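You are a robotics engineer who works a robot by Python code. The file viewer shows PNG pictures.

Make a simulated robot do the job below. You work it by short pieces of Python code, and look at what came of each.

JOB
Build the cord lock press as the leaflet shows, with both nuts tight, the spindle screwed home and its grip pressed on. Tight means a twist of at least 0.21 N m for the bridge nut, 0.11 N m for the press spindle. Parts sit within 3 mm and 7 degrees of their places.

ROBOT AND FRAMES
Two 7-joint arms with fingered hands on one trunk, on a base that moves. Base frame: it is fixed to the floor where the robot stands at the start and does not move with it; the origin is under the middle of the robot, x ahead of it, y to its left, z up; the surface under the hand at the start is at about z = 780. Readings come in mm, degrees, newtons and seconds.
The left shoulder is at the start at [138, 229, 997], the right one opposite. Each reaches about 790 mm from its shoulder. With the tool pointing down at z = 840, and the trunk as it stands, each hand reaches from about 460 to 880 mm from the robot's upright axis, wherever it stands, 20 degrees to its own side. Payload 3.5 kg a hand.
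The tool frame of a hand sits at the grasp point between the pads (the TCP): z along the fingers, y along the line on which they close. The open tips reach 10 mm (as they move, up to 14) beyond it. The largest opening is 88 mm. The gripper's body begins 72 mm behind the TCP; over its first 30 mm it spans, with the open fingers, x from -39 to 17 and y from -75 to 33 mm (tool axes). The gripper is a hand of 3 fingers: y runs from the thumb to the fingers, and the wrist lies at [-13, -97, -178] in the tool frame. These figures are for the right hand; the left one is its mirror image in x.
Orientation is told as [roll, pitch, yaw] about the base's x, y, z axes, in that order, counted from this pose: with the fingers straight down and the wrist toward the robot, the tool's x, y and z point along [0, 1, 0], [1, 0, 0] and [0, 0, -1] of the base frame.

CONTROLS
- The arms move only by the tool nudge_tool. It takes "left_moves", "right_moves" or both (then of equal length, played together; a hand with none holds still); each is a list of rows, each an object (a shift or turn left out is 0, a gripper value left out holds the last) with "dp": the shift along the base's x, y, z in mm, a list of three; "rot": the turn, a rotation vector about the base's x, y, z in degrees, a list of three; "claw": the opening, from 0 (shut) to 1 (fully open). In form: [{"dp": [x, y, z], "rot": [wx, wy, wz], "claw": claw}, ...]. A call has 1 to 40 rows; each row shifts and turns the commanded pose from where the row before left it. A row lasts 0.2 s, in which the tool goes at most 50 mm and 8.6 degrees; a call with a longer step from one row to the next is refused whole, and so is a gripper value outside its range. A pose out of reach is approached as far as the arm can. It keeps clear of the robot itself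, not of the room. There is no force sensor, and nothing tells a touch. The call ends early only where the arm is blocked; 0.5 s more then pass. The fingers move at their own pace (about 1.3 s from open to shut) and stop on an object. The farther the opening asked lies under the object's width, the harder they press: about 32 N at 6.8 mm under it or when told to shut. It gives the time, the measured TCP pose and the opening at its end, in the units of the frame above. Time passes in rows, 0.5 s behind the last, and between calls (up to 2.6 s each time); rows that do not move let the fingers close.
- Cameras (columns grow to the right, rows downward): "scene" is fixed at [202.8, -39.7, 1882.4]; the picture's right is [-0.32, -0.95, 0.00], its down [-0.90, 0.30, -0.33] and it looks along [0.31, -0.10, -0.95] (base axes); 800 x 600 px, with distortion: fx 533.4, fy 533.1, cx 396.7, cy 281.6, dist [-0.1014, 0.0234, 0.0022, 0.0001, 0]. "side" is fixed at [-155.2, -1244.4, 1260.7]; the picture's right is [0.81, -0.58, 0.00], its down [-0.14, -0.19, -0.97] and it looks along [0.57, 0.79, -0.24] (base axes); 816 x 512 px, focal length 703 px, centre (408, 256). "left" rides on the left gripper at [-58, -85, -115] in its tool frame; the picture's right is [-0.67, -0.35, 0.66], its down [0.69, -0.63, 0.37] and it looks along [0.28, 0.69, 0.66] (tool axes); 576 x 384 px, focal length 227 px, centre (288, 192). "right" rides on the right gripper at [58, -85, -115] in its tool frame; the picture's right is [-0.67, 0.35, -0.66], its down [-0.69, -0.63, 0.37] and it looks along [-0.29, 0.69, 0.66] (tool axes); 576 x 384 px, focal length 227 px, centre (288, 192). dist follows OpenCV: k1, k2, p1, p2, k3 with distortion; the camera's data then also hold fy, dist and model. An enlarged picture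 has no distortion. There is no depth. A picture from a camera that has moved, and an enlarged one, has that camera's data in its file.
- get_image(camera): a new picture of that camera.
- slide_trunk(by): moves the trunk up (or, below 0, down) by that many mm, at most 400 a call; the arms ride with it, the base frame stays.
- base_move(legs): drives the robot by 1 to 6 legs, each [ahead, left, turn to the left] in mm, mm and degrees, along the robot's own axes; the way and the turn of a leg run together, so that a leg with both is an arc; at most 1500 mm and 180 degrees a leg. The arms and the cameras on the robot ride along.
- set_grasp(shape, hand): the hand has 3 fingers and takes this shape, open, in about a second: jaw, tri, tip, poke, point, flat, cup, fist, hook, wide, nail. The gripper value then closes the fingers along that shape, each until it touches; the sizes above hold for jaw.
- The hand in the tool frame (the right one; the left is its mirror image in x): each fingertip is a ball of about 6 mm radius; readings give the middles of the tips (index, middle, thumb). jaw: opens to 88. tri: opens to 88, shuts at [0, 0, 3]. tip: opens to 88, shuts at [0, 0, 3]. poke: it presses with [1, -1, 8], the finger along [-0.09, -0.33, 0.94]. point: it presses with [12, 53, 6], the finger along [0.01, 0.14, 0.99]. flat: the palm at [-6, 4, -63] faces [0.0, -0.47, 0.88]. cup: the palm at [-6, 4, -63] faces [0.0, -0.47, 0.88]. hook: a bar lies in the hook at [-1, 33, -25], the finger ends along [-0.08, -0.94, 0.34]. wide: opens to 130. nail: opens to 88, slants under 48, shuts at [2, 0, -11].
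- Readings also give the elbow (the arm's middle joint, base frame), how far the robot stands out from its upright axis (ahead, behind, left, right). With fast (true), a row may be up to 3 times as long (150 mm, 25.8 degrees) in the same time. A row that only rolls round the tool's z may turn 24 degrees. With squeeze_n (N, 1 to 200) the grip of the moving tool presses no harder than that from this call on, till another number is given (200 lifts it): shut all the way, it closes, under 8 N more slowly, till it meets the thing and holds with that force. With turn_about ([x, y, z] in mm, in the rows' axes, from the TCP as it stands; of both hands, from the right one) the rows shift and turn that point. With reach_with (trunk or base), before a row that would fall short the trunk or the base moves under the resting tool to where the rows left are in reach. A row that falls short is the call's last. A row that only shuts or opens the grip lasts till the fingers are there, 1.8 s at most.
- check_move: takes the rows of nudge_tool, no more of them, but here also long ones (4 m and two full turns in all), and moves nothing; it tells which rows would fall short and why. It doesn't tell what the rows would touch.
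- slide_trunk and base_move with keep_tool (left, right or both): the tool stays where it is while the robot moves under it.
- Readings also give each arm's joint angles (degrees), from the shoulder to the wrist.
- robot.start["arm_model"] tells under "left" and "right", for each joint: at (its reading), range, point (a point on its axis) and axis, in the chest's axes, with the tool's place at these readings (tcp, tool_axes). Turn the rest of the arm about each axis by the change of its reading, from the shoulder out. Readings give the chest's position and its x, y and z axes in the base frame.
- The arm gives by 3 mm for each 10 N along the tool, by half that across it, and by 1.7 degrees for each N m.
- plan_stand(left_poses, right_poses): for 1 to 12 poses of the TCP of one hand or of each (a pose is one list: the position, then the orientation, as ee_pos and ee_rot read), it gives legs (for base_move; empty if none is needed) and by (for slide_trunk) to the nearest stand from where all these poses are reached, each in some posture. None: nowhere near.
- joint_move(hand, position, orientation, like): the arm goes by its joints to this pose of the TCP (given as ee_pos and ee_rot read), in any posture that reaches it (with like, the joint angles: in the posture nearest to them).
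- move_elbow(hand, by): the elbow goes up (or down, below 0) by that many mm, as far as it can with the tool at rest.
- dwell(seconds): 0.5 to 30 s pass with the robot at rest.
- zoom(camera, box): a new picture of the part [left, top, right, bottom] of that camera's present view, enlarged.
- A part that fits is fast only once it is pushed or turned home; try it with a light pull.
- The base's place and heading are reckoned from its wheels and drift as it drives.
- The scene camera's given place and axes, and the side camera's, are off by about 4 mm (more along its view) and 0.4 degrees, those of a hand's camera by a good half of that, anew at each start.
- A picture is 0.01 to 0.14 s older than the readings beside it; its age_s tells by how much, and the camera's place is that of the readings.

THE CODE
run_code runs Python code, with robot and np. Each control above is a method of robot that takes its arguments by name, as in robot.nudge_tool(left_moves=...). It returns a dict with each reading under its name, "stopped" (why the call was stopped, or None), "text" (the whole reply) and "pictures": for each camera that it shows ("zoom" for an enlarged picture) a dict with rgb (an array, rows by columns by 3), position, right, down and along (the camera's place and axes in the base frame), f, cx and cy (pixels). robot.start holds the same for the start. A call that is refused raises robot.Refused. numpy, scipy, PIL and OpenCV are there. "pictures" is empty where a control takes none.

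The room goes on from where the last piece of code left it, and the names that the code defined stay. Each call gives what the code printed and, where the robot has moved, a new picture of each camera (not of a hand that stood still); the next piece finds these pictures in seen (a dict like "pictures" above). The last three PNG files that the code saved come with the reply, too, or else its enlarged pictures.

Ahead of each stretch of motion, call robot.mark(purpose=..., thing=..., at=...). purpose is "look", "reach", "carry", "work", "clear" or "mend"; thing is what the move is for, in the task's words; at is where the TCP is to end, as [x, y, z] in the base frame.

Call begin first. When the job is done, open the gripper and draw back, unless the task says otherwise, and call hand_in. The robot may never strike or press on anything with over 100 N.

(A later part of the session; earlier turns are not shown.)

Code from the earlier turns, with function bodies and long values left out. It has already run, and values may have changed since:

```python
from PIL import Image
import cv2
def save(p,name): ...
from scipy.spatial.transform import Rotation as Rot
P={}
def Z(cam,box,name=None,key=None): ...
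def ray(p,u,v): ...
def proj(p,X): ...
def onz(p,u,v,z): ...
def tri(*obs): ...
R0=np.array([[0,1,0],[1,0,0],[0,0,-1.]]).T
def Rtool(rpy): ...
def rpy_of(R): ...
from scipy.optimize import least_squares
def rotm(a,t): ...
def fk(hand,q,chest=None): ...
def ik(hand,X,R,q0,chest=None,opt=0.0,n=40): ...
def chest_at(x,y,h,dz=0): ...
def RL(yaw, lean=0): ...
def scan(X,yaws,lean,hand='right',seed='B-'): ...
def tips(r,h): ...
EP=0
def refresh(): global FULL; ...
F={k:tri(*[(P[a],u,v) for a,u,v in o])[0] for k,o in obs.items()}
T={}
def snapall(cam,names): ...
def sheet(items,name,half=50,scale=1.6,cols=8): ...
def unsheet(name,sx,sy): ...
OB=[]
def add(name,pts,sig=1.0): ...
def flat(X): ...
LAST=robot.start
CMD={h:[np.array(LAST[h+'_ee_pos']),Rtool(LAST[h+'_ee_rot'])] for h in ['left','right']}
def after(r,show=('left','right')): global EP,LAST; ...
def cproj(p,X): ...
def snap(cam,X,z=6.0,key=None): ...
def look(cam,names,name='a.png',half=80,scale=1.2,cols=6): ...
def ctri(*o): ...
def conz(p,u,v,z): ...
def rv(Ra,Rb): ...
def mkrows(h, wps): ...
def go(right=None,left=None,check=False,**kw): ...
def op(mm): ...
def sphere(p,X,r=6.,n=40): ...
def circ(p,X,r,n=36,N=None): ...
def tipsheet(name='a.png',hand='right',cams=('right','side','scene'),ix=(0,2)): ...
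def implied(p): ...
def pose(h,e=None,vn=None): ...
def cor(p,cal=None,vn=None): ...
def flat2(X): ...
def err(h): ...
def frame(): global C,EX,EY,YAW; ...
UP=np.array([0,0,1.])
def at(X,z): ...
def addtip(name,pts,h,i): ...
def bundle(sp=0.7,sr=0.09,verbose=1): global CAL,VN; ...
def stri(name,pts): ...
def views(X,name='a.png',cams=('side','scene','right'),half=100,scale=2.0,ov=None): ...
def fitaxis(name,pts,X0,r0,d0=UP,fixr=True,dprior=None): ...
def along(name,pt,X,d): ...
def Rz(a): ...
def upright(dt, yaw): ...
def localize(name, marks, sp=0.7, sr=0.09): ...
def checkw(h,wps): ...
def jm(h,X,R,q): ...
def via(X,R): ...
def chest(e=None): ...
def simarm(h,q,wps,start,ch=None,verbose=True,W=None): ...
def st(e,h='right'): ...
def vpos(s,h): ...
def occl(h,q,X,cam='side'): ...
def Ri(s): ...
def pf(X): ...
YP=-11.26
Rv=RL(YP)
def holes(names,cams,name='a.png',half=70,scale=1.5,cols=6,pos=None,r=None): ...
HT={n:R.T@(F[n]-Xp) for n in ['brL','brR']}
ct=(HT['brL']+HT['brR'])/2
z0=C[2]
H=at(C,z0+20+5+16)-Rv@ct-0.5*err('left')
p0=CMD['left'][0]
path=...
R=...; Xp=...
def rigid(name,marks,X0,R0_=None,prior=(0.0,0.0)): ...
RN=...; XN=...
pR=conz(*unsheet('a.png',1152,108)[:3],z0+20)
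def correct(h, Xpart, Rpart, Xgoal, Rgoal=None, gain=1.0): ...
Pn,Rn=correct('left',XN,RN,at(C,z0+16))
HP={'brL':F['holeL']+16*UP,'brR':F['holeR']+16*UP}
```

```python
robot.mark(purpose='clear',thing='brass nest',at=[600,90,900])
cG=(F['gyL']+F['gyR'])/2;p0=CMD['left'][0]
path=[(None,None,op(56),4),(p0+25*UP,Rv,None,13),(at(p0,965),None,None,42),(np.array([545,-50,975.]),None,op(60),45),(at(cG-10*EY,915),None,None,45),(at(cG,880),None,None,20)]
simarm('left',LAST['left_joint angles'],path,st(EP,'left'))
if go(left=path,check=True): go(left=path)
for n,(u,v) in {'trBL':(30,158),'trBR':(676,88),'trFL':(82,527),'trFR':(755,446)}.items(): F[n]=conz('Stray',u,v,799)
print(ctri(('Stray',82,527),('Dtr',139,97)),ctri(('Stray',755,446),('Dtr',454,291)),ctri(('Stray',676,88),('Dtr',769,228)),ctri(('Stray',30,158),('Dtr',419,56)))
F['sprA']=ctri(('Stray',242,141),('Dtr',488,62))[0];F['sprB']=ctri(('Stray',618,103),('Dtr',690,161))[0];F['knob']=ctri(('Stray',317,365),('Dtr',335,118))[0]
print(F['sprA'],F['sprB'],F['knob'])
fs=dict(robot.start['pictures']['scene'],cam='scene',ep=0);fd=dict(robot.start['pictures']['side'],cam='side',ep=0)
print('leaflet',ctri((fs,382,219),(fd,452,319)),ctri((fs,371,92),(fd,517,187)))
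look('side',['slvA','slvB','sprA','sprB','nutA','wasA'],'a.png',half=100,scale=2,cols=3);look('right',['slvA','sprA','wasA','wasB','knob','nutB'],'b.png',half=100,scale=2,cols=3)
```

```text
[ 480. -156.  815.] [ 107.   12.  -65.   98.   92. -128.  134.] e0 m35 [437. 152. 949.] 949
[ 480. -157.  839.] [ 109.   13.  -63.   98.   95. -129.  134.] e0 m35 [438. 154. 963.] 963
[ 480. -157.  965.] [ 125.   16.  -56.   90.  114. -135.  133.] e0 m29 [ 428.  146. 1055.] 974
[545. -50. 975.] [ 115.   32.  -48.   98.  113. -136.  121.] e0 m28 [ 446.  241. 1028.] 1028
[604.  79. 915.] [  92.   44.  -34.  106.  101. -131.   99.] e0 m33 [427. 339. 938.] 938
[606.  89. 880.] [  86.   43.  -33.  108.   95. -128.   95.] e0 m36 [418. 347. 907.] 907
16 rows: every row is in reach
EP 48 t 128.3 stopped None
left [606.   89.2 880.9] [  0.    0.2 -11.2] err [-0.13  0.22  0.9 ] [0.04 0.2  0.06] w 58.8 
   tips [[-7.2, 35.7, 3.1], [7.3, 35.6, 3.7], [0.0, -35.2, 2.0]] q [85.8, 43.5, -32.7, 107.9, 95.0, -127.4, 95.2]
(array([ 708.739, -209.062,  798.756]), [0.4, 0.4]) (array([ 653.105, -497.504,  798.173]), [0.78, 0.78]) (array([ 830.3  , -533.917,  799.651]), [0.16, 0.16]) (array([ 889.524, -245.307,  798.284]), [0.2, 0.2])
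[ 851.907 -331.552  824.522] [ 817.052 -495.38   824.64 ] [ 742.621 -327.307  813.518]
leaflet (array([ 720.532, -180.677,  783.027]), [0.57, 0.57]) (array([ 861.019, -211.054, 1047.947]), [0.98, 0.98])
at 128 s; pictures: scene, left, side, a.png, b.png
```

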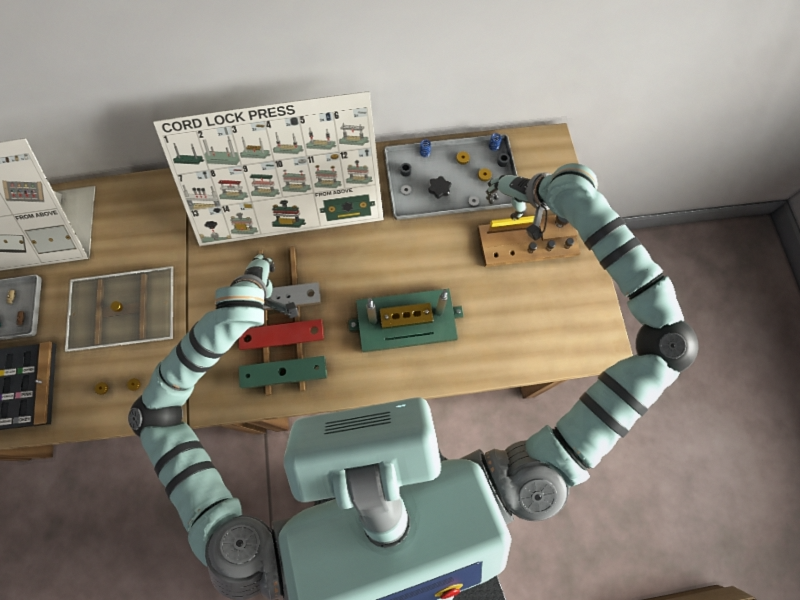

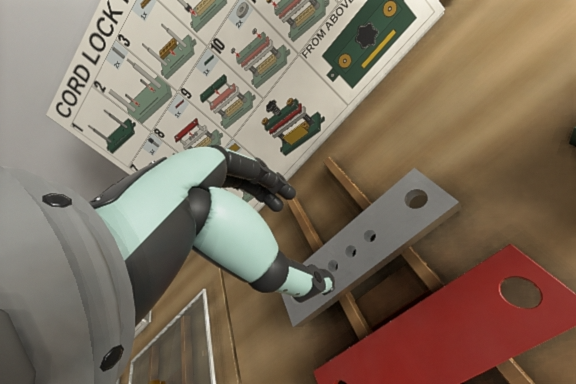

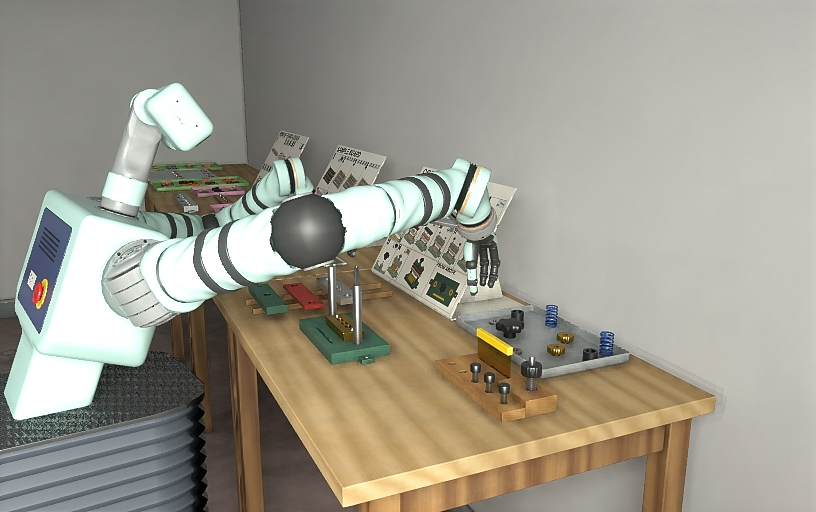

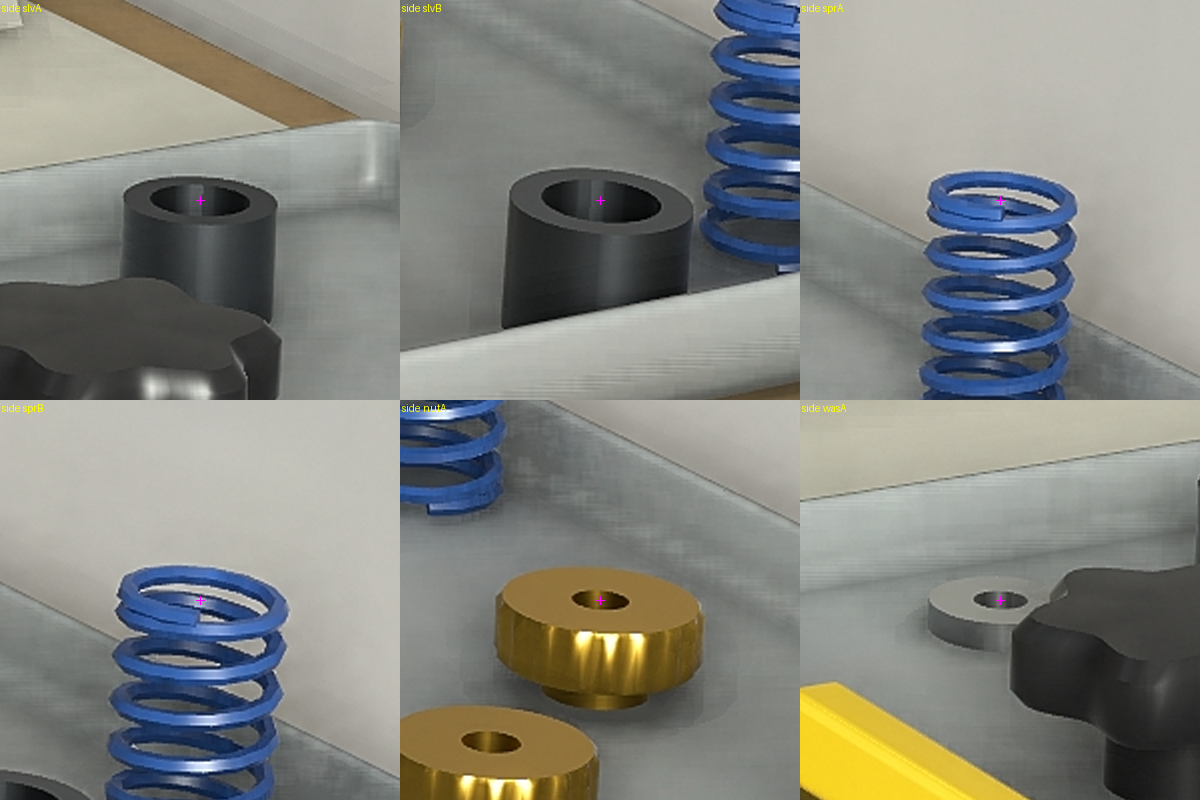

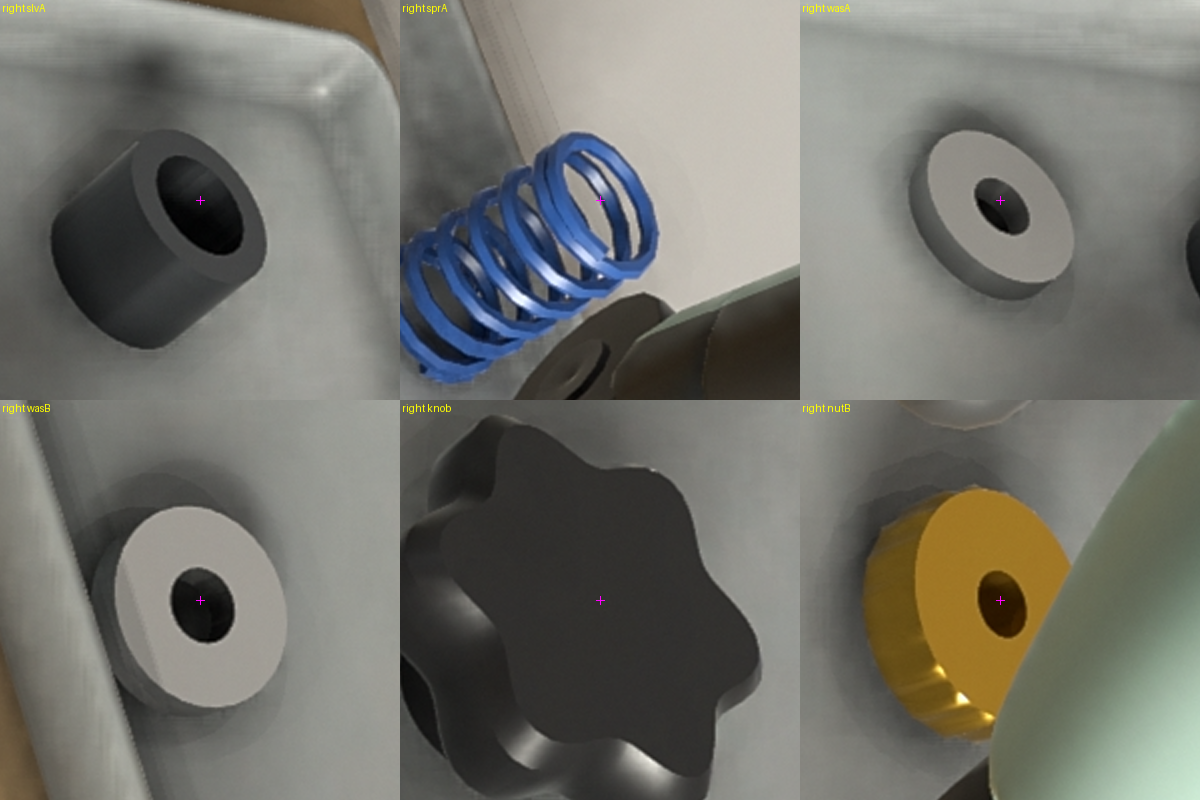

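```python
add('b.png',[(200,205.5),(1002,206),(202.5,605.5),(1002,604)],sig=1.0)
add('a.png',[(200.5,200),(601,201.5),(600.5,599.5),(1001,600)],sig=0.8)
add('a.png',[(1002,197),(203,598)],sig=2);add('b.png',[(598,203)],sig=3)
for n,u,v in [('sprA',242,141),('sprB',618,103)]: OB.append(dict(p=P['Stray'],u=u,v=v,n=n,sig=1.5))
bundle(verbose=0)
for n in ['slvA','slvB','sprA','sprB','nutA','nutB','wasA','wasB']:print(n,F[n])
DIM={'slv':[(0,13),(0,8.5),(-20,13)],'spr':[(0,12.5),(-40,12.5)],'nut':[(0,15.3),(0,4.3),(-10,16),(-15,8)],'was':[(0,12),(0,4.3),(-5,12)]}
it=[]
for c,n in [('side','slvA'),('right','slvA'),('side','sprA'),('right','sprA'),('side','nutA'),('right','wasA')]:
    p=T[(c,EP,n)];it.append((p,cproj(p,F[n]-(15 if n[:3]=='spr' else 5)*UP),c+' '+n,[circ(p,F[n]+dz*UP,r,30) for dz,r in DIM[n[:3]]]))
sheet(it,'a.png',half=100,scale=2,cols=3)
def handcaps(h,w,shape='tri'):
    yt=w/2+6;dip=yt+9-0.14*(yt-6);pip=28+0.6*(yt-6)
    xs=(7,8,9,10) if shape=='tri' else (0,2,5,10)
    cp=[((xs[0],yt,3),(xs[1],dip,-10),6.3),((xs[1],dip,-10),(xs[2],pip,-28),7.3),((xs[2],pip,-28),(xs[3],24,-68),8.5)]
    if shape=='tri': cp+=[((-7,yt,3),(-9,dip,-10),6.3),((-9,dip,-10),(-12,pip,-28),7.3),((-12,pip,-28),(-15,30,-68),8.5)]
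    else: cp+=[((-7,-3,-40),(-10,6,-24),7),((-10,6,-24),(-14,28,-27),7.5),((-14,28,-27),(-15,28,-68),8.5)]
    ip=-(yt+9-0.16*(yt-6));mp=-(30+0.35*(yt-6))
    cp+=[((0,-yt,3),(0,ip,-11),7),((0,ip,-11),(0,mp,-42),8),((0,mp,-42),(0,-42,-78),13)]
    cp+=[((2,18,-78),(-2,-45,-108),16),((-14,18,-78),(-20,-45,-108),16),((-32,4,-77),(-32,-8,-80),7),((-13,-64,-134),(-13,-80,-156),40),((-13,-97,-178),(-13,-97,-178),48),((61,-93,-123),(61,-93,-123),18),((20,-75,-140),(61,-93,-123),9)]
    s=np.array([1,1,1.]) if h=='right' else np.array([-1,1,1.]);pts=[];rs=[]
    for a,b,r in cp:
        n=max(2,int(np.linalg.norm(np.subtract(a,b))/4));pts+=list(np.linspace(a,b,n)*s);rs+=[r]*n
    return np.array(pts),np.array(rs)
p=P['Dhand'];q=cor(p);pts,rs=handcaps('right',88);X,R=st(0);W=X+pts@R.T
im=np.ascontiguousarray(p['rgb'].copy())
for w_,r in zip(W,rs):
    u,v=proj(q,w_);cv2.circle(im,(int(u),int(v)),int(r*q['f']/((w_-q['position'])@q['along'])),(255,0,0),1)
Image.fromarray(im).save('b.png')
```

```text
slvA [ 818.384 -271.339  804.92 ]
slvB [ 770.335 -499.385  804.89 ]
sprA [ 851.823 -331.544  824.653]
sprB [ 817.16  -495.6    824.756]
nutA [ 806.049 -410.11   799.877]
nutB [ 747.11  -441.794  799.861]
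wasA [ 770.702 -255.74   789.866]
wasB [ 694.106 -394.082  789.873]
at 128 s; pictures: a.png, b.png
```

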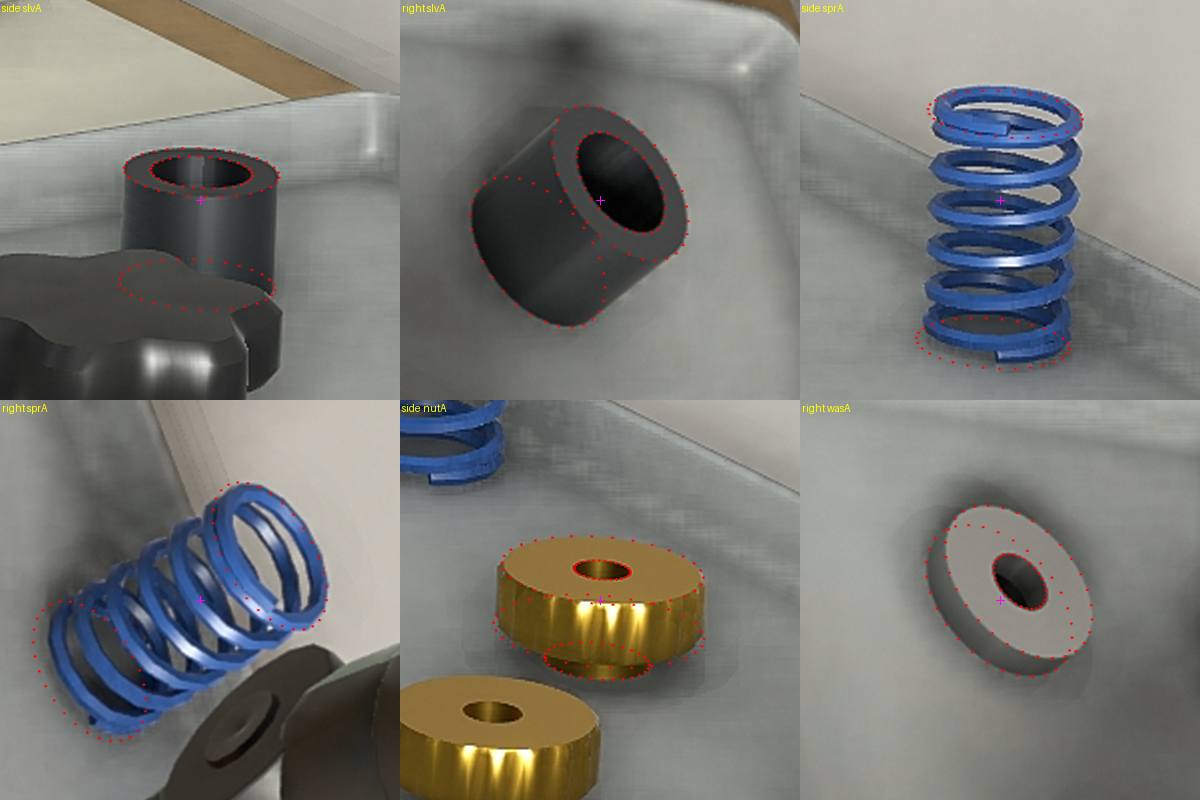

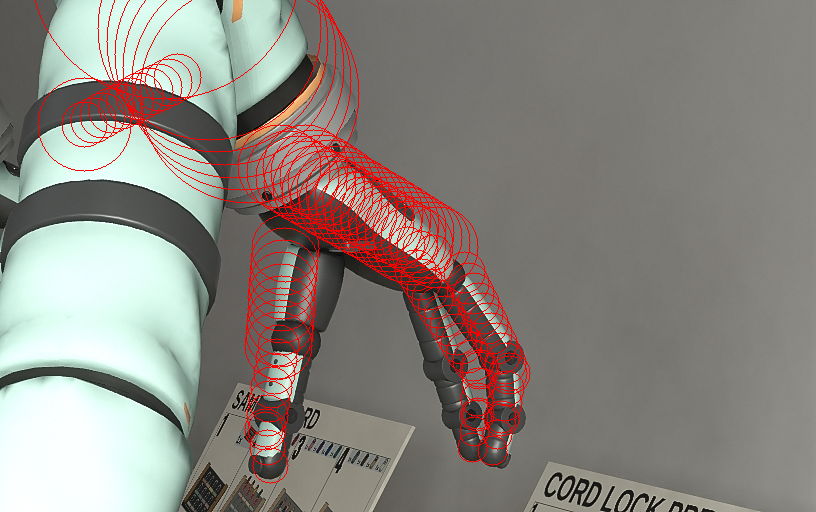

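```python
def handcaps(h,w,shape='tri'):
    yt=w/2+6;dip=yt+9-0.18*(yt-6);pip=28+0.5*(yt-6)
    xs=(7,8,9,9) if shape=='tri' else (0,2,5,9)
    cp=[((xs[0],yt,3),(xs[1],dip,-10),6.3),((xs[1],dip,-10),(xs[2],pip,-28),7.3),((xs[2],pip,-28),(xs[3],22,-64),8.5)]
    if shape=='tri': cp+=[((-7,yt,3),(-9,dip,-10),6.3),((-9,dip,-10),(-12,pip,-28),7.3),((-12,pip,-28),(-15,22,-64),8.5)]
    else: cp+=[((-7,-3,-40),(-10,6,-24),7),((-10,6,-24),(-14,28,-27),7.5),((-14,28,-27),(-15,22,-64),8.5)]
    ip=-(yt+9-0.25*(yt-6));mp=-(27+0.3*(yt-6))
    cp+=[((0,-yt,3),(0,ip,-11),7),((0,ip,-11),(0,mp,-42),8),((0,mp,-42),(0,-32,-74),13)]
    cp+=[((2,12,-78),(-2,-45,-104),16),((-12,12,-78),(-20,-45,-104),16),((-32,-4,-77),(-32,-16,-80),7),((-13,-62,-132),(-13,-80,-156),38),((-13,-97,-178),(-13,-97,-178),48),((61,-93,-123),(61,-93,-123),18),((20,-75,-140),(61,-93,-123),9)]
    s=np.array([1,1,1.]) if h=='right' else np.array([-1,1,1.]);pts=[];rs=[]
    for a,b,r in cp:
        n=max(2,int(np.linalg.norm(np.subtract(a,b))/3));pts+=list(np.linspace(a,b,n)*s);rs+=[r]*n
    return np.array(pts),np.array(rs)
def dcyl(W,c,r,za,zb):
    a=np.linalg.norm(W[:,:2]-c[:2],axis=1)-r;b=np.maximum(za-W[:,2],W[:,2]-zb);return np.where((a>0)&(b>0),np.hypot(a,b),np.maximum(a,b))
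def dbox(W,c,hx,hy,za,zb):
    q=np.c_[np.abs((W-c)@EX)-hx,np.abs((W-c)@EY)-hy,np.maximum(za-W[:,2],W[:,2]-zb)];return np.linalg.norm(np.maximum(q,0),axis=1)+np.minimum(q.max(1),0)
TRc=np.mean([[708.7,-209.1,0],[653.1,-497.5,0],[830.3,-533.9,0],[889.5,-245.3,0]],0)
ENV={'table':lambda W:W[:,2]-781,'base':lambda W:dbox(W,C-5*EX,55,100,780,800.8),'nest':lambda W:dbox(W,C,20,53,800,817),
 'trayF':lambda W:dbox(W,TRc-92.5*EX,1.5,150,780,799),'trayB':lambda W:dbox(W,TRc+92.5*EX,1.5,150,780,799),'trayL':lambda W:dbox(W,TRc+148.5*EY,94,1.5,780,799),'trayR':lambda W:dbox(W,TRc-148.5*EY,94,1.5,780,799),
 'floor':lambda W:dbox(W,TRc,93,149,780,784.8),'guard':lambda W:dbox(W,np.array([597.3,-443.7,0]),4,51,780,850),'rack':lambda W:dbox(W,np.array([563,-475,0]),48,108,780,797),
 'knob':lambda W:dcyl(W,F['knob'],26,798,814),'spin':lambda W:dcyl(W,F['spin'],16,800,860)}
for n in ['postL','postR']: ENV[n]=lambda W,n=n:np.minimum(dcyl(W,F[n],8,800,914),dcyl(W,F[n],4,914,944.6))
for n,r in [('slvA',13),('slvB',13),('sprA',12),('sprB',12),('nutA',16),('nutB',16),('wasA',12),('wasB',12),('pu1',8),('pu2',8),('pu3',8)]: ENV[n]=lambda W,c=F[n].copy(),r=r:dcyl(W,c,r,784,c[2])
def dleaf(W):
    a=np.array([720.5,-180.7,783]);u=np.array([140.5,-30.4,265]);L=np.linalg.norm(u);u/=L;n=np.cross(EY,u);q=np.c_[np.abs((W-a)@n)-2,-(W-a)@EY,np.maximum(-(W-a)@u,(W-a)@u-L)];return np.linalg.norm(np.maximum(q,0),axis=1)
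ENV['leaf']=dleaf
def clear(h,X,R,w,skip=(),shape='tri',top=3):
    pts,rs=handcaps(h,w,shape);W=X+pts@R.T
    d=sorted((float((f(W)-rs).min().round(1)),n) for n,f in ENV.items() if n not in skip);return d[:top]
print(np.linalg.norm([708.7-653.1,288.4]),np.linalg.norm([889.5-708.7,36.2]),[((F[n]-TRc)@EX).round() for n in ['sprA','sprB','wasB']],[((F[n]-TRc)@EY).round() for n in ['slvA','slvB','sprB','wasA']])
for n,zg,w in [('slvA',797,38),('slvB',797,38),('sprA',817,36),('sprB',817,36)]:
    for yaw in [-70,-55,-40,-25,-10,5]:
        R=RL(yaw,30);X=at(F[n],zg)-R@[0,0,3];q,e,mg,el=ik('right',X,R,[88,58,-55,50,80,-50,80],chest(),opt=10)
        print(n,yaw,clear('right',X,R,w,skip=(n,'floor')),q.round(),f'e{e:.0f} m{mg:.0f}',el.round())
```

```text
293.7106058691105 184.38839442871665 [np.float64(72.0), np.float64(70.0), np.float64(-70.0)] [np.float64(108.0), np.float64(-125.0), np.float64(-113.0), np.float64(114.0)]
slvA -70 [(3.4, 'leaf'), (6.2, 'table'), (11.1, 'trayL')] [ 94.  45. -59.  56.  62. -89. 142.] e0 m30 [ 428. -334.  942.]
slvA -55 [(6.2, 'table'), (10.9, 'sprA'), (15.0, 'wasA')] [ 93.  51. -61.  61.  64. -75. 125.] e0 m47 [ 416. -365.  948.]
slvA -40 [(6.2, 'table'), (6.3, 'sprA'), (10.9, 'wasA')] [ 92.  54. -61.  60.  71. -61. 101.] e0 m58 [ 408. -381.  948.]
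slvA -25 [(2.8, 'sprA'), (6.2, 'table'), (8.3, 'wasA')] [ 90.  54. -56.  53.  84. -54.  71.] e0 m51 [ 407. -382.  943.]
slvA -10 [(3.4, 'sprA'), (6.2, 'table'), (8.4, 'wasA')] [ 91.  49. -48.  38. 103. -58.  36.] e0 m36 [ 418. -359.  940.]
slvA 5 [(6.2, 'table'), (8.2, 'sprA'), (11.3, 'wasA')] [101.  36. -38.   3. 116. -73.   1.] e22 m1 [ 444. -288.  972.]
slvB -70 [(-6.3, 'trayR'), (6.2, 'table'), (11.5, 'nutB')] [ 84.  70. -59.  59.  69. -67. 118.] e0 m54 [ 355. -451.  960.]
slvB -55 [(-6.4, 'trayR'), (6.2, 'table'), (14.8, 'nutB')] [ 82.  72. -56.  56.  79. -54.  92.] e0 m54 [ 345. -460.  959.]
slvB -40 [(-5.4, 'trayR'), (6.2, 'table'), (9.9, 'sprB')] [ 80.  70. -49.  46.  96. -51.  57.] e0 m44 [ 350. -455.  950.]
slvB -25 [(-2.6, 'trayR'), (5.1, 'sprB'), (6.2, 'table')] [ 87.  60. -39.  20. 113. -62.  20.] e0 m18 [ 387. -414.  953.]
slvB -10 [(-0.5, 'sprB'), (1.9, 'trayR'), (6.2, 'table')] [ 91.  58. -49.  10. 135. -74.   1.] e37 m8 [ 398. -399.  958.]
slvB 5 [(-6.8, 'sprB'), (4.1, 'trayR'), (6.2, 'table')] [ 91.  57. -42.  10. 138. -89.  -5.] e77 m8 [ 399. -397.  959.]
sprA -70 [(12.3, 'trayB'), (26.2, 'table'), (27.4, 'slvA')] [101.  42. -62.  33.  64. -74. 123.] e0 m31 [ 438. -310.  965.]
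sprA -55 [(9.3, 'trayB'), (26.2, 'table'), (27.3, 'slvA')] [ 98.  47. -61.  39.  69. -64. 104.] e0 m37 [ 428. -342.  963.]
sprA -40 [(8.2, 'trayB'), (26.2, 'table'), (29.3, 'slvA')] [ 97.  48. -57.  34.  80. -56.  75.] e0 m32 [ 425. -348.  961.]
sprA -25 [(8.2, 'trayB'), (26.2, 'table'), (33.3, 'slvA')] [ 99.  45. -54.  21. 101. -54.  40.] e7 m19 [ 432. -331.  966.]
sprA -10 [(8.4, 'trayB'), (26.2, 'table'), (38.5, 'slvA')] [102.  39. -40.   2. 110. -66.  11.] e46 m0 [ 442. -296.  980.]
sprA 5 [(8.5, 'trayB'), (26.2, 'table'), (44.5, 'slvA')] [102.  39. -33.   2. 114. -80.   1.] e83 m0 [ 441. -302.  983.]
sprB -70 [(11.7, 'trayR'), (13.6, 'trayB'), (26.2, 'table')] [ 95.  56. -59.  31.  71. -62. 102.] e0 m29 [ 406. -387.  967.]
sprB -55 [(10.1, 'trayB'), (13.5, 'trayR'), (23.0, 'slvB')] [ 93.  57. -54.  26.  82. -54.  72.] e0 m24 [ 404. -391.  965.]
sprB -40 [(8.5, 'trayB'), (16.5, 'trayR'), (17.5, 'slvB')] [ 92.  57. -49.  22.  99. -55.  44.] e20 m20 [ 401. -394.  962.]
sprB -25 [(8.2, 'trayB'), (12.8, 'slvB'), (20.3, 'trayR')] [ 88.  63. -56.  30. 121. -56.  27.] e53 m28 [ 382. -421.  956.]
sprB -10 [(8.2, 'trayB'), (9.7, 'slvB'), (25.5, 'trayR')] [ 98.  51. -30.   2. 113. -80.   3.] e94 m0 [ 418. -365.  985.]
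sprB 5 [(8.2, 'trayB'), (8.7, 'slvB'), (26.0, 'trayR')] [ 99.  52. -25.   2. 116. -96.  -3.] e132 m0 [ 416. -369.  991.]
at 128 s; pictures: none, as the robot has not moved
```

```python
for n,zg,w in [('slvA',797,36),('slvB',797,36)]:
  for lean in (0,10):
    for yaw in [-40,-30,-20,-10]:
        R=RL(yaw,lean);X=at(F[n],zg)-R@[0,0,3];q,e,mg,el=ik('right',X,R,[88,58,-55,50,80,-50,80],chest(),opt=10)
        print(n,lean,yaw,clear('right',X,R,w,skip=(n,'floor','table')),q.round(),f'e{e:.0f} m{mg:.0f}',el.round())
for n in ['postL','postR']:
    for yaw in (5,25):
      for z,lean in [(915,8),(900,18),(885,27),(860,30),(815,30)]:
        R=RL(yaw,lean);X=at(F[n],z)-R@[0,0,3];pts,rs=handcaps('right',26);W=X+pts@R.T;m=pts[:,2]<-35
        q,e,mg,el=ik('right',X,R,[90,80,-55,130,100,-70,80],chest(),opt=10)
        print(n,yaw,z,lean,(ENV[n](W[m])-rs[m]).min().round(1),clear('right',X,R,26,skip=(n,),top=2),q.round(),f'e{e:.0f} m{mg:.0f}',el.round())
```

```text
slvA 0 -40 [(-7.3, 'leaf'), (9.9, 'sprA'), (11.7, 'wasA')] [108.  28. -68.  14.  77. -79.  77.] e0 m12 [ 449. -232.  980.]
slvA 0 -30 [(7.0, 'leaf'), (9.7, 'wasA'), (12.0, 'sprA')] [104.  37. -66.  30.  78. -78.  73.] e0 m28 [ 445. -281.  975.]
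slvA 0 -20 [(8.9, 'wasA'), (16.1, 'sprA'), (19.5, 'leaf')] [102.  41. -65.  35.  80. -74.  62.] e0 m33 [ 440. -302.  972.]
slvA 0 -10 [(9.3, 'wasA'), (21.7, 'sprA'), (25.3, 'trayL')] [101.  43. -62.  37.  83. -70.  49.] e0 m35 [ 437. -314.  970.]
slvA 10 -40 [(6.5, 'leaf'), (7.8, 'sprA'), (11.7, 'wasA')] [101.  43. -65.  41.  77. -78.  92.] e0 m39 [ 437. -313.  969.]
slvA 10 -30 [(8.1, 'sprA'), (9.7, 'wasA'), (17.8, 'leaf')] [100.  45. -63.  43.  79. -73.  79.] e0 m41 [ 433. -328.  966.]
slvA 10 -20 [(8.9, 'wasA'), (11.2, 'sprA'), (28.1, 'trayB')] [ 99.  46. -61.  42.  83. -68.  63.] e0 m40 [ 430. -335.  964.]
slvA 10 -10 [(9.3, 'wasA'), (16.1, 'sprA'), (25.7, 'trayL')] [ 98.  46. -58.  39.  89. -65.  46.] e0 m37 [ 431. -334.  963.]
slvB 0 -40 [(-3.0, 'trayR'), (4.2, 'sprB'), (17.8, 'nutB')] [ 97.  57. -62.  29.  82. -72.  59.] e0 m27 [ 407. -385.  974.]
slvB 0 -30 [(-1.9, 'sprB'), (0.1, 'trayR'), (21.5, 'nutB')] [ 95.  59. -60.  31.  86. -68.  46.] e0 m29 [ 400. -397.  973.]
slvB 0 -20 [(-6.4, 'sprB'), (4.0, 'trayR'), (25.9, 'nutB')] [ 94.  59. -56.  29.  91. -66.  30.] e0 m27 [ 399. -399.  971.]
slvB 0 -10 [(-7.7, 'sprB'), (8.3, 'trayR'), (30.2, 'nutB')] [ 95.  56. -52.  19.  97. -65.  10.] e0 m17 [ 407. -386.  973.]
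slvB 10 -40 [(-4.3, 'trayR'), (8.3, 'sprB'), (19.0, 'nutB')] [ 91.  63. -58.  38.  86. -66.  61.] e0 m36 [ 386. -417.  968.]
slvB 10 -30 [(-0.9, 'trayR'), (3.4, 'sprB'), (22.6, 'nutB')] [ 91.  62. -55.  34.  92. -64.  43.] e0 m32 [ 387. -416.  966.]
slvB 10 -20 [(-2.0, 'sprB'), (2.9, 'trayR'), (26.4, 'nutB')] [ 93.  59. -50.  23.  99. -64.  22.] e0 m21 [ 398. -400.  968.]
slvB 10 -10 [(-6.3, 'sprB'), (7.1, 'trayR'), (29.5, 'trayB')] [ 97.  54. -43.   8. 104. -69.   1.] e12 m6 [ 414. -373.  978.]
postL 5 915 8 18.3 [(91.7, 'nest'), (95.2, 'postR')] [ 113.   69.  -62.  132.  106. -101.  120.] e0 m12 [ 374. -417. 1060.]
postL 5 900 18 16.9 [(74.5, 'postR'), (76.1, 'nest')] [103.  74. -57. 135.  98. -89. 117.] e0 m9 [ 357. -444. 1032.]
postL 5 885 27 18.1 [(44.5, 'postR'), (60.6, 'nest')] [ 92.  78. -53. 137.  90. -77. 114.] e0 m7 [ 337. -466. 1008.]
postL 5 860 30 16.2 [(23.8, 'postR'), (36.5, 'nest')] [ 86.  78. -52. 138.  82. -71. 113.] e0 m6 [ 330. -473.  988.]
postL 5 815 30 16.2 [(1.6, 'nest'), (4.4, 'base')] [ 78.  75. -54. 138.  72. -69. 114.] e0 m6 [ 329. -473.  959.]
postL 25 915 8 18.3 [(91.2, 'nest'), (91.8, 'postR')] [104.  73. -55. 129. 107. -88.  88.] e0 m15 [ 362. -438. 1037.]
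postL 25 900 18 16.9 [(60.9, 'postR'), (76.2, 'nest')] [ 96.  76. -52. 129. 104. -75.  83.] e0 m15 [ 345. -458. 1017.]
postL 25 885 27 18.1 [(30.5, 'postR'), (61.2, 'nest')] [ 88.  79. -49. 128. 104. -64.  77.] e0 m16 [ 330. -472.  999.]
postL 25 860 30 16.2 [(5.9, 'postR'), (36.4, 'nest')] [ 83.  78. -50. 129. 100. -58.  74.] e0 m15 [ 325. -477.  983.]
postL 25 815 30 16.2 [(-23.1, 'postR'), (-3.3, 'nest')] [ 77.  76. -52. 129.  91. -54.  74.] e0 m15 [ 323. -478.  959.]
postR 5 915 8 18.3 [(92.4, 'nest'), (106.9, 'base')] [ 91. 103. -45. 140. 110. -81.  89.] e0 m4 [ 222. -513. 1065.]
postR 5 900 18 16.9 [(76.5, 'nest'), (90.7, 'base')] [ 80. 111. -43. 139. 107. -60.  80.] e0 m5 [ 187. -517. 1075.]
postR 5 885 27 18.1 [(60.9, 'nest'), (74.7, 'base')] [ 71. 116. -44. 139. 107. -41.  70.] e0 m5 [ 167. -514. 1088.]
postR 5 860 30 16.2 [(36.9, 'nest'), (49.4, 'base')] [ 65. 116. -45. 139. 101. -32.  69.] e0 m5 [ 169. -515. 1086.]
postR 5 815 30 16.2 [(-0.2, 'nest'), (4.4, 'base')] [ 58. 112. -47. 139.  83. -28.  78.] e0 m5 [ 185. -520. 1067.]
postR 25 915 8 18.3 [(91.4, 'nest'), (106.1, 'postL')] [ 85. 106. -43. 134. 119. -67.  54.] e0 m10 [ 208. -516. 1067.]
postR 25 900 18 16.9 [(75.3, 'nest'), (90.7, 'base')] [ 77. 110. -43. 131. 126. -55.  42.] e0 m13 [ 193. -518. 1071.]
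postR 25 885 27 18.1 [(59.4, 'nest'), (74.7, 'base')] [ 71. 111. -45. 129. 135. -46.  29.] e0 m15 [ 187. -518. 1071.]
postR 25 860 30 16.2 [(34.6, 'nest'), (49.4, 'base')] [ 66. 110. -46. 128. 137. -41.  23.] e0 m16 [ 191. -520. 1065.]
postR 25 815 30 16.2 [(-4.6, 'nest'), (4.4, 'base')] [ 59. 107. -47. 129. 129. -34.  21.] e0 m15 [ 201. -523. 1047.]
at 128 s; pictures: none, as the robot has not moved
```

```python
Xp,R=pose('right');pts,rs=handcaps('right',40);W=Xp+pts@R.T;it=[]
for c in ['side','scene']:
    p=snap(c,Xp+R@[0,5,-30]);it.append((p,cproj(p,Xp+R@[0,5,-30]),c+' x',[cproj(p,W[pts[:,2]>-80])]))
sheet(it,'a.png',half=200,scale=1.55,cols=2)
save(snap('left',Xp,6) or it[0][0],'b.png')
```

```text
at 128 s; pictures: a.png, b.png
```

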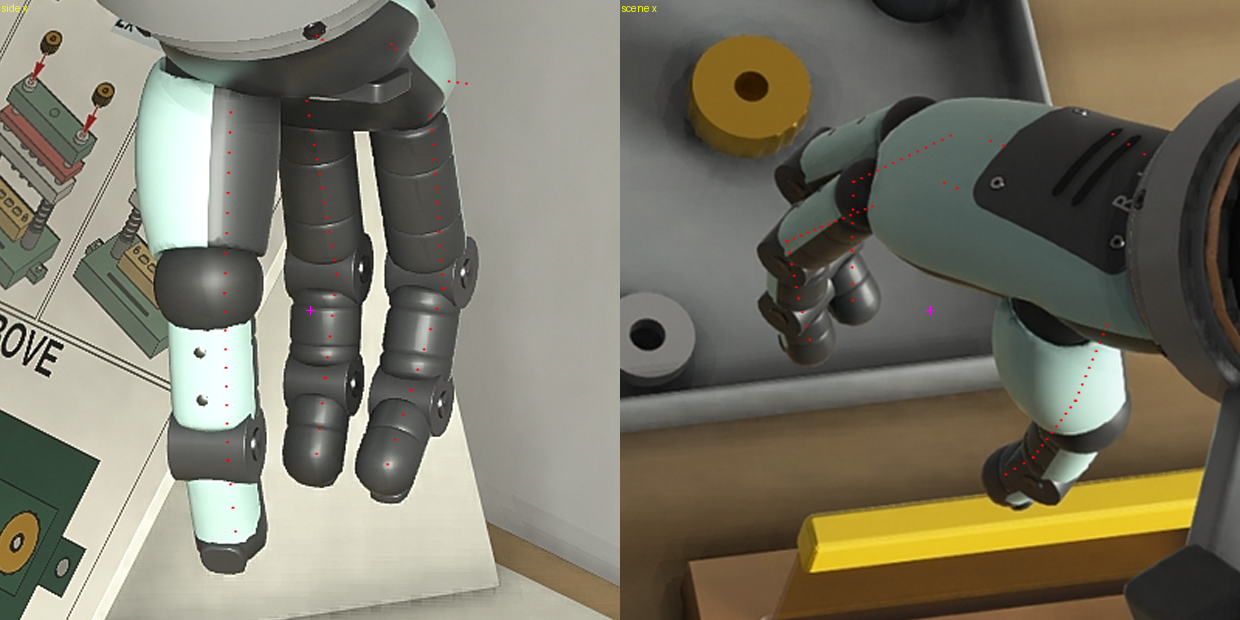

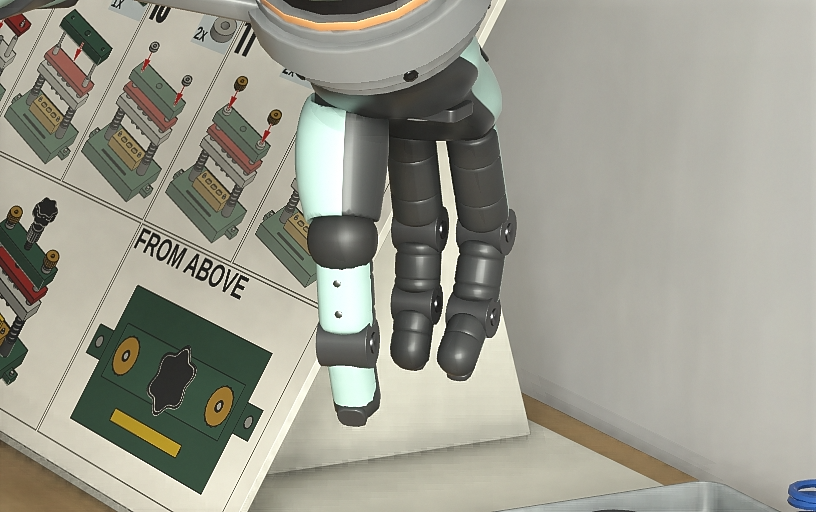

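```python
def RP(yaw,lean=0,pitch=0): return Rz(yaw)@Rot.from_euler('xy',[lean,pitch],degrees=True).as_matrix()@R0
res=[]
for zg in (797.5,799.5):
  for pitch in (0,-4,-8):
    for lean in (-8,0,8,16):
      for yaw in range(-45,-5,4):
        R=RP(yaw,lean,pitch);X=at(F['slvB'],zg)-R@[0,0,3];c=clear('right',X,R,32,skip=('slvB','floor','table'),top=2);res.append((c[0][0],zg,pitch,lean,yaw,c))
for pitch in (0,-4,-8):
  for zg in (797.5,799.5):
    b=max(r for r in res if r[2]==pitch and r[1]==zg);R=RP(b[4],b[3],b[2]);q,e,mg,el=ik('right',at(F['slvB'],zg)-R@[0,0,3],R,[88,58,-55,50,80,-50,80],chest(),opt=10);print(b,q.round(),round(e))
RA=RL(-17,8);XA=at(F['slvA'],880)-20*EX
qA,e,mg,el=ik('right',XA,RA,[98,50,-60,45,85,-68,60],chest(),opt=10);print(qA,e,mg,el)
qa=np.array(LAST['right_joint angles'])
for s in np.linspace(0,1,9):
    x,r,pts,_=fk('right',qa+(qA-qa)*s,chest());print(x.round(),rpy_of(r).round(),pts[3].round(),clear('right',x,r,40,top=1))
```

```text
(1.6, 797.5, 0, 16, -21, [(1.6, 'sprB'), (1.9, 'trayR')]) [ 92.  59. -47.  20. 104. -64.  20.] 0
(1.6, 799.5, 0, 16, -21, [(1.6, 'sprB'), (3.1, 'trayR')]) [ 92.  59. -47.  20. 104. -64.  20.] 0
(2.5, 797.5, -4, 16, -21, [(2.5, 'sprB'), (3.0, 'trayR')]) [ 86.  65. -47.  35. 101. -58.  26.] 0
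(2.6, 799.5, -4, 16, -21, [(2.6, 'sprB'), (3.7, 'trayR')]) [ 86.  65. -47.  35. 101. -58.  26.] 0
(3.6, 797.5, -8, 16, -21, [(3.6, 'sprB'), (3.6, 'trayR')]) [ 82.  68. -48.  43.  98. -51.  30.] 0
(3.6, 799.5, -8, 16, -21, [(3.6, 'sprB'), (4.5, 'trayR')]) [ 82.  68. -48.  44.  98. -52.  30.] 0
[104.196  51.612 -59.549  50.823  88.52  -80.532  66.16 ] 2.7813801650392724e-09 48.822640595856114 [ 423.564 -352.109 1001.389]
[ 597. -400.  934.] [-0. -0. 25.] [ 230. -493. 1086.] [(76.0, 'guard')]
[ 580. -504.  958.] [-0. -4.  7.] [ 191. -513. 1074.] [(90.7, 'spin')]
[ 559. -581.  941.] [ 6. -6. -8.] [ 169. -529. 1039.] [(74.5, 'spin')]
[ 556. -616.  890.] [ 14.  -3. -19.] [ 174. -537.  992.] [(51.8, 'spin')]
[ 585. -601.  828.] [ 21.   2. -25.] [ 206. -531.  947.] [(17.3, 'spin')]
[ 639. -541.  783.] [ 24.   8. -25.] [ 261. -509.  919.] [(-13.7, 'table')]
[ 701. -452.  773.] [ 23.  10. -22.] [ 326. -469.  917.] [(-24.1, 'table')]
[ 758. -355.  806.] [ 17.   8. -19.] [ 385. -416.  946.] [(-11.9, 'knob')]
[ 799. -267.  880.] [  8.  -0. -17.] [ 424. -352. 1001.] [(60.1, 'leaf')]
at 128 s; pictures: none, as the robot has not moved
```

```python
robot.mark(purpose='reach',thing='spacer sleeve',at=[818,-271,800])
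r=robot.move_elbow(hand='right',by=-125);after(r,['right']);print(r['right_elbow'])
GA=at(F['slvA'],797.5)-RA@[0,0,3]
path=[(GA+[-45,-15,75],RA,op(38),40),(GA+[-4,0,32],None,None,20),(GA+[0,0,22],None,None,6),(None,None,None,4)]
simarm('right',LAST['right_joint angles'],path+[(GA,None)],st(EP));checkw('right',path+[(GA,None)])
```

```text
EP 49 t 129.2 stopped None
right [ 598.4 -401.1  928. ] [-0.2 -0.1 24.9] err [-1.6 -1.1 -2. ] [-0.14 -0.18 -0.1 ] w 40.2 
   tips [[6.9, 25.4, 4.3], [-6.6, 25.7, 2.4], [0.3, -27.1, 2.8]] q [-51.6, 120.0, 81.2, 83.6, 134.5, -68.5, 6.6]
[231.4, -493.7, 1075.0]
[ 773. -287.  875.] [-58. 147.  77.  52. 113. -61.  62.] e134 m0 [ 340. -409. 1066.] 1066
[ 814. -272.  832.] [-64. 147.  82.  51. 105. -59.  65.] e180 m0 [ 343. -414. 1048.] 1048
[ 818. -272.  822.] [-65. 147.  81.  51. 105. -57.  64.] e188 m0 [ 343. -415. 1045.] 1045
[ 818. -272.  822.] [-65. 147.  81.  51. 105. -57.  64.] e188 m0 [ 343. -415. 1045.] 1045
[ 818. -272.  800.] [-66. 147.  79.  51. 105. -53.  65.] e194 m0 [ 343. -416. 1041.] 1041
right hand would fall short: row 1, 2, 3, 4, 5 (row 1: joint 2 at its end (1 is at the shoulder); short by 65.0 mm and 13.0 degrees; another posture of the arm reaches the last pose; with reach_with the robot looks for a place from which the rows are in reach)
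at 129 s; pictures: scene, side
```

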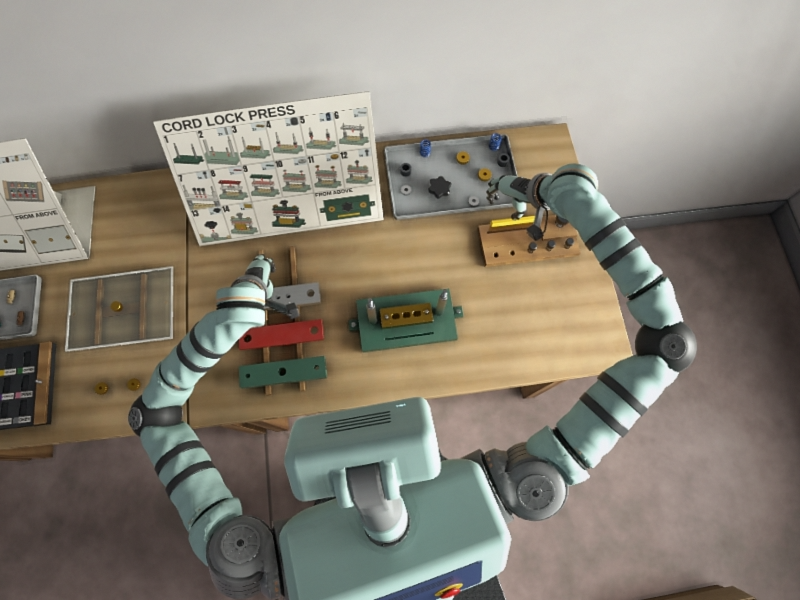

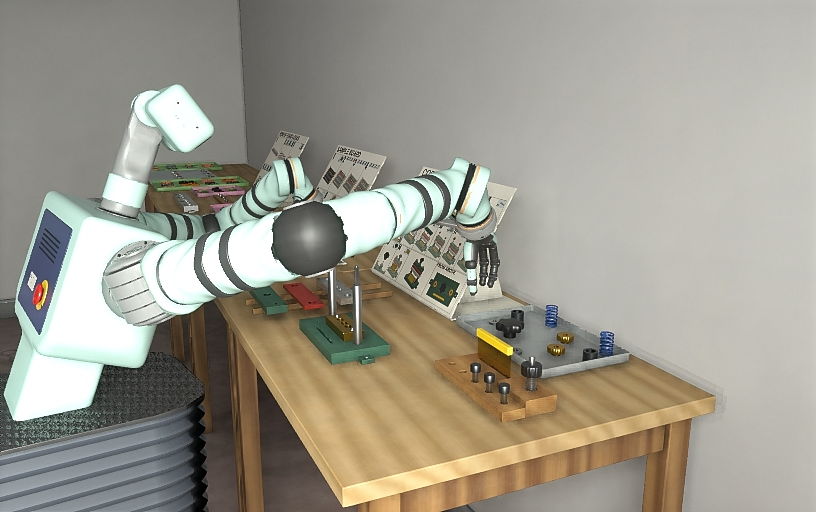

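```python
qa=np.array(LAST['right_joint angles']);pa=np.array(LAST['right_ee_pos'])
def jpath(qb,verbose=False):
    xs=[];els=[]
    for s in np.linspace(0,1,13):
        x,r,pts,_=fk('right',qa+(qb-qa)*s,chest());xs.append(x);els.append(pts[3])
        if verbose: print(x.round(),rpy_of(r).round(),pts[3].round(),clear('right',x,r,40,top=1))
    xs=np.array(xs);d=xs[-1]-xs[0];d/=np.linalg.norm(d)+1e-9
    return (min(xs[0,2],xs[-1,2])-xs[:,2].min()).round(),np.linalg.norm(np.cross(xs-xs[0],d),axis=1).max().round()
for X in [[620,-400,930],[660,-390,930],[700,-380,930],[740,-330,930],[740,-330,980]]:
    for s0 in [[40,115,-10,80,135,-65,10],[70,110,-40,80,135,-65,10],[100,90,-70,70,110,-70,30],[125,90,-100,70,110,-60,30]]:
        q,e,mg,el=ik('right',np.array(X,float),RL(5,4),s0,chest(),opt=0);print(X,q.round(),round(e),el.round(),jpath(q))
```

```text
[620, -400, 930] [-10. 134.  23.  84. 144. -49.  17.] 0 [ 241. -453. 1142.] (np.float64(14.0), np.float64(30.0))
[620, -400, 930] [ 79.  93. -37.  91. 115. -83.  42.] 0 [ 262. -509. 1022.] (np.float64(6.0), np.float64(94.0))
[620, -400, 930] [102.  98. -68.  92. 118. -73.  38.] 0 [ 252. -505. 1057.] (np.float64(9.0), np.float64(87.0))
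[620, -400, 930] [128.  99. -99.  93. 120. -66.  35.] 0 [ 247. -499. 1083.] (np.float64(17.0), np.float64(88.0))
[660, -390, 930] [ 78.  78. -24.  82. 107. -97.  45.] 0 [ 316. -484.  978.] (np.float64(22.0), np.float64(134.0))
[660, -390, 930] [ 84.  84. -38.  82. 111. -88.  42.] 0 [ 305. -489. 1005.] (np.float64(20.0), np.float64(123.0))
[660, -390, 930] [104.  90. -68.  83. 117. -75.  37.] 0 [ 292. -489. 1050.] (np.float64(24.0), np.float64(110.0))
[660, -390, 930] [126.  91. -99.  83. 122. -65.  32.] 0 [ 285. -481. 1086.] (np.float64(37.0), np.float64(105.0))
[700, -380, 930] [ 85.  70. -27.  71. 103. -98.  41.] 0 [ 353. -453.  975.] (np.float64(41.0), np.float64(168.0))
[700, -380, 930] [ 90.  75. -39.  71. 107. -91.  39.] 0 [ 344. -461.  997.] (np.float64(40.0), np.float64(157.0))
[700, -380, 930] [106.  81. -68.  72. 116. -76.  35.] 0 [ 330. -464. 1044.] (np.float64(45.0), np.float64(140.0))
[700, -380, 930] [124.  82. -98.  72. 125. -65.  29.] 0 [ 322. -456. 1085.] (np.float64(63.0), np.float64(131.0))
[740, -330, 930] [ 93.  60. -31.  62.  96. -98.  42.] 0 [ 392. -409.  979.] (np.float64(73.0), np.float64(170.0))
[740, -330, 930] [ 97.  64. -42.  62. 101. -91.  41.] 0 [ 385. -417.  998.] (np.float64(71.0), np.float64(162.0))
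[740, -330, 930] [109.  70. -68.  63. 112. -78.  37.] 0 [ 373. -424. 1041.] (np.float64(76.0), np.float64(150.0))
[740, -330, 930] [124.  71. -97.  63. 124. -65.  31.] 0 [ 364. -416. 1083.] (np.float64(97.0), np.float64(144.0))
[740, -330, 980] [ 101.   59.  -32.   56.   98. -104.   42.] 0 [ 400. -394. 1011.] (np.float64(53.0), np.float64(176.0))
[740, -330, 980] [104.  62. -41.  56. 103. -99.  41.] 0 [ 394. -401. 1023.] (np.float64(53.0), np.float64(169.0))
[740, -330, 980] [114.  68. -67.  56. 115. -86.  37.] 0 [ 379. -409. 1060.] (np.float64(61.0), np.float64(151.0))
[740, -330, 980] [128.  69. -95.  56. 128. -73.  31.] 0 [ 367. -404. 1099.] (np.float64(83.0), np.float64(137.0))
at 129 s; pictures: none, as the robot has not moved
```

```python
X=np.array([660,-390,935.]);q,e,mg,el=ik('right',X,RL(5,4),[104,90,-68,83,117,-75,37],chest());print(jpath(q,True))
jm('right',X,RL(5,4),q);print(LAST['right_elbow'])
simarm('right',LAST['right_joint angles'],path+[(GA,None)],st(EP));checkw('right',path+[(GA,None)])
```

```text
[ 595. -400.  934.] [-0. -0. 25.] [ 230. -496. 1077.] [(75.1, 'guard')]
[ 589. -431.  948.] [-2. -1. 20.] [ 215. -501. 1082.] [(88.4, 'guard')]
[ 582. -460.  956.] [-3. -2. 15.] [ 202. -506. 1081.] [(97.4, 'guard')]
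[ 575. -485.  958.] [-2. -3. 10.] [ 191. -512. 1075.] [(99.0, 'spin')]
[ 571. -503.  954.] [-0. -3.  6.] [ 185. -518. 1065.] [(89.7, 'spin')]
[ 571. -513.  945.] [ 2. -4.  3.] [ 185. -523. 1052.] [(78.7, 'spin')]
[ 576. -514.  934.] [ 4. -3.  1.] [ 190. -526. 1040.] [(67.0, 'spin')]
[ 586. -506.  922.] [ 7. -3.  0.] [ 201. -526. 1029.] [(58.3, 'spin')]
[ 600. -490.  913.] [ 8. -2.  0.] [ 217. -524. 1021.] [(53.3, 'guard')]
[ 616. -468.  909.] [ 9. -1.  1.] [ 236. -519. 1019.] [(48.7, 'guard')]
[ 633. -442.  911.] [ 9. -0.  2.] [ 256. -511. 1023.] [(51.1, 'guard')]
[ 648. -415.  920.] [ 7. -0.  4.] [ 276. -501. 1034.] [(61.1, 'guard')]
[ 660. -390.  935.] [ 4. -0.  5.] [ 292. -488. 1052.] [(78.2, 'guard')]
(np.float64(24.0), np.float64(110.0))
EP 50 t 133.4 stopped None
right [ 658.7 -390.1  935.5] [4.2 0.  4.9] err [-1.3 -0.1  0.5] [ 0.2   0.02 -0.1 ] w 40.2 
   tips [[6.9, 25.4, 4.3], [-6.6, 25.7, 2.4], [0.3, -27.1, 2.8]] q [100.0, 89.5, -62.6, 83.5, 115.8, -77.0, 38.8]
[290.2, -490.8, 1050.3]
[ 773. -287.  875.] [106.  61. -71.  63.  95. -76.  71.] e0 m61 [ 398. -392. 1024.] 1024
[ 814. -272.  832.] [105.  49. -71.  44.  92. -69.  61.] e0 m42 [ 427. -339.  998.] 998
[ 818. -272.  822.] [104.  47. -71.  41.  92. -67.  59.] e0 m39 [ 430. -332.  993.] 993
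[ 818. -272.  822.] [104.  47. -71.  41.  92. -67.  59.] e0 m39 [ 430. -332.  993.] 993
[ 818. -272.  800.] [102.  47. -72.  41.  91. -65.  59.] e0 m39 [ 429. -333.  982.] 982
every row is in reach
at 133 s; pictures: scene, right, side
```

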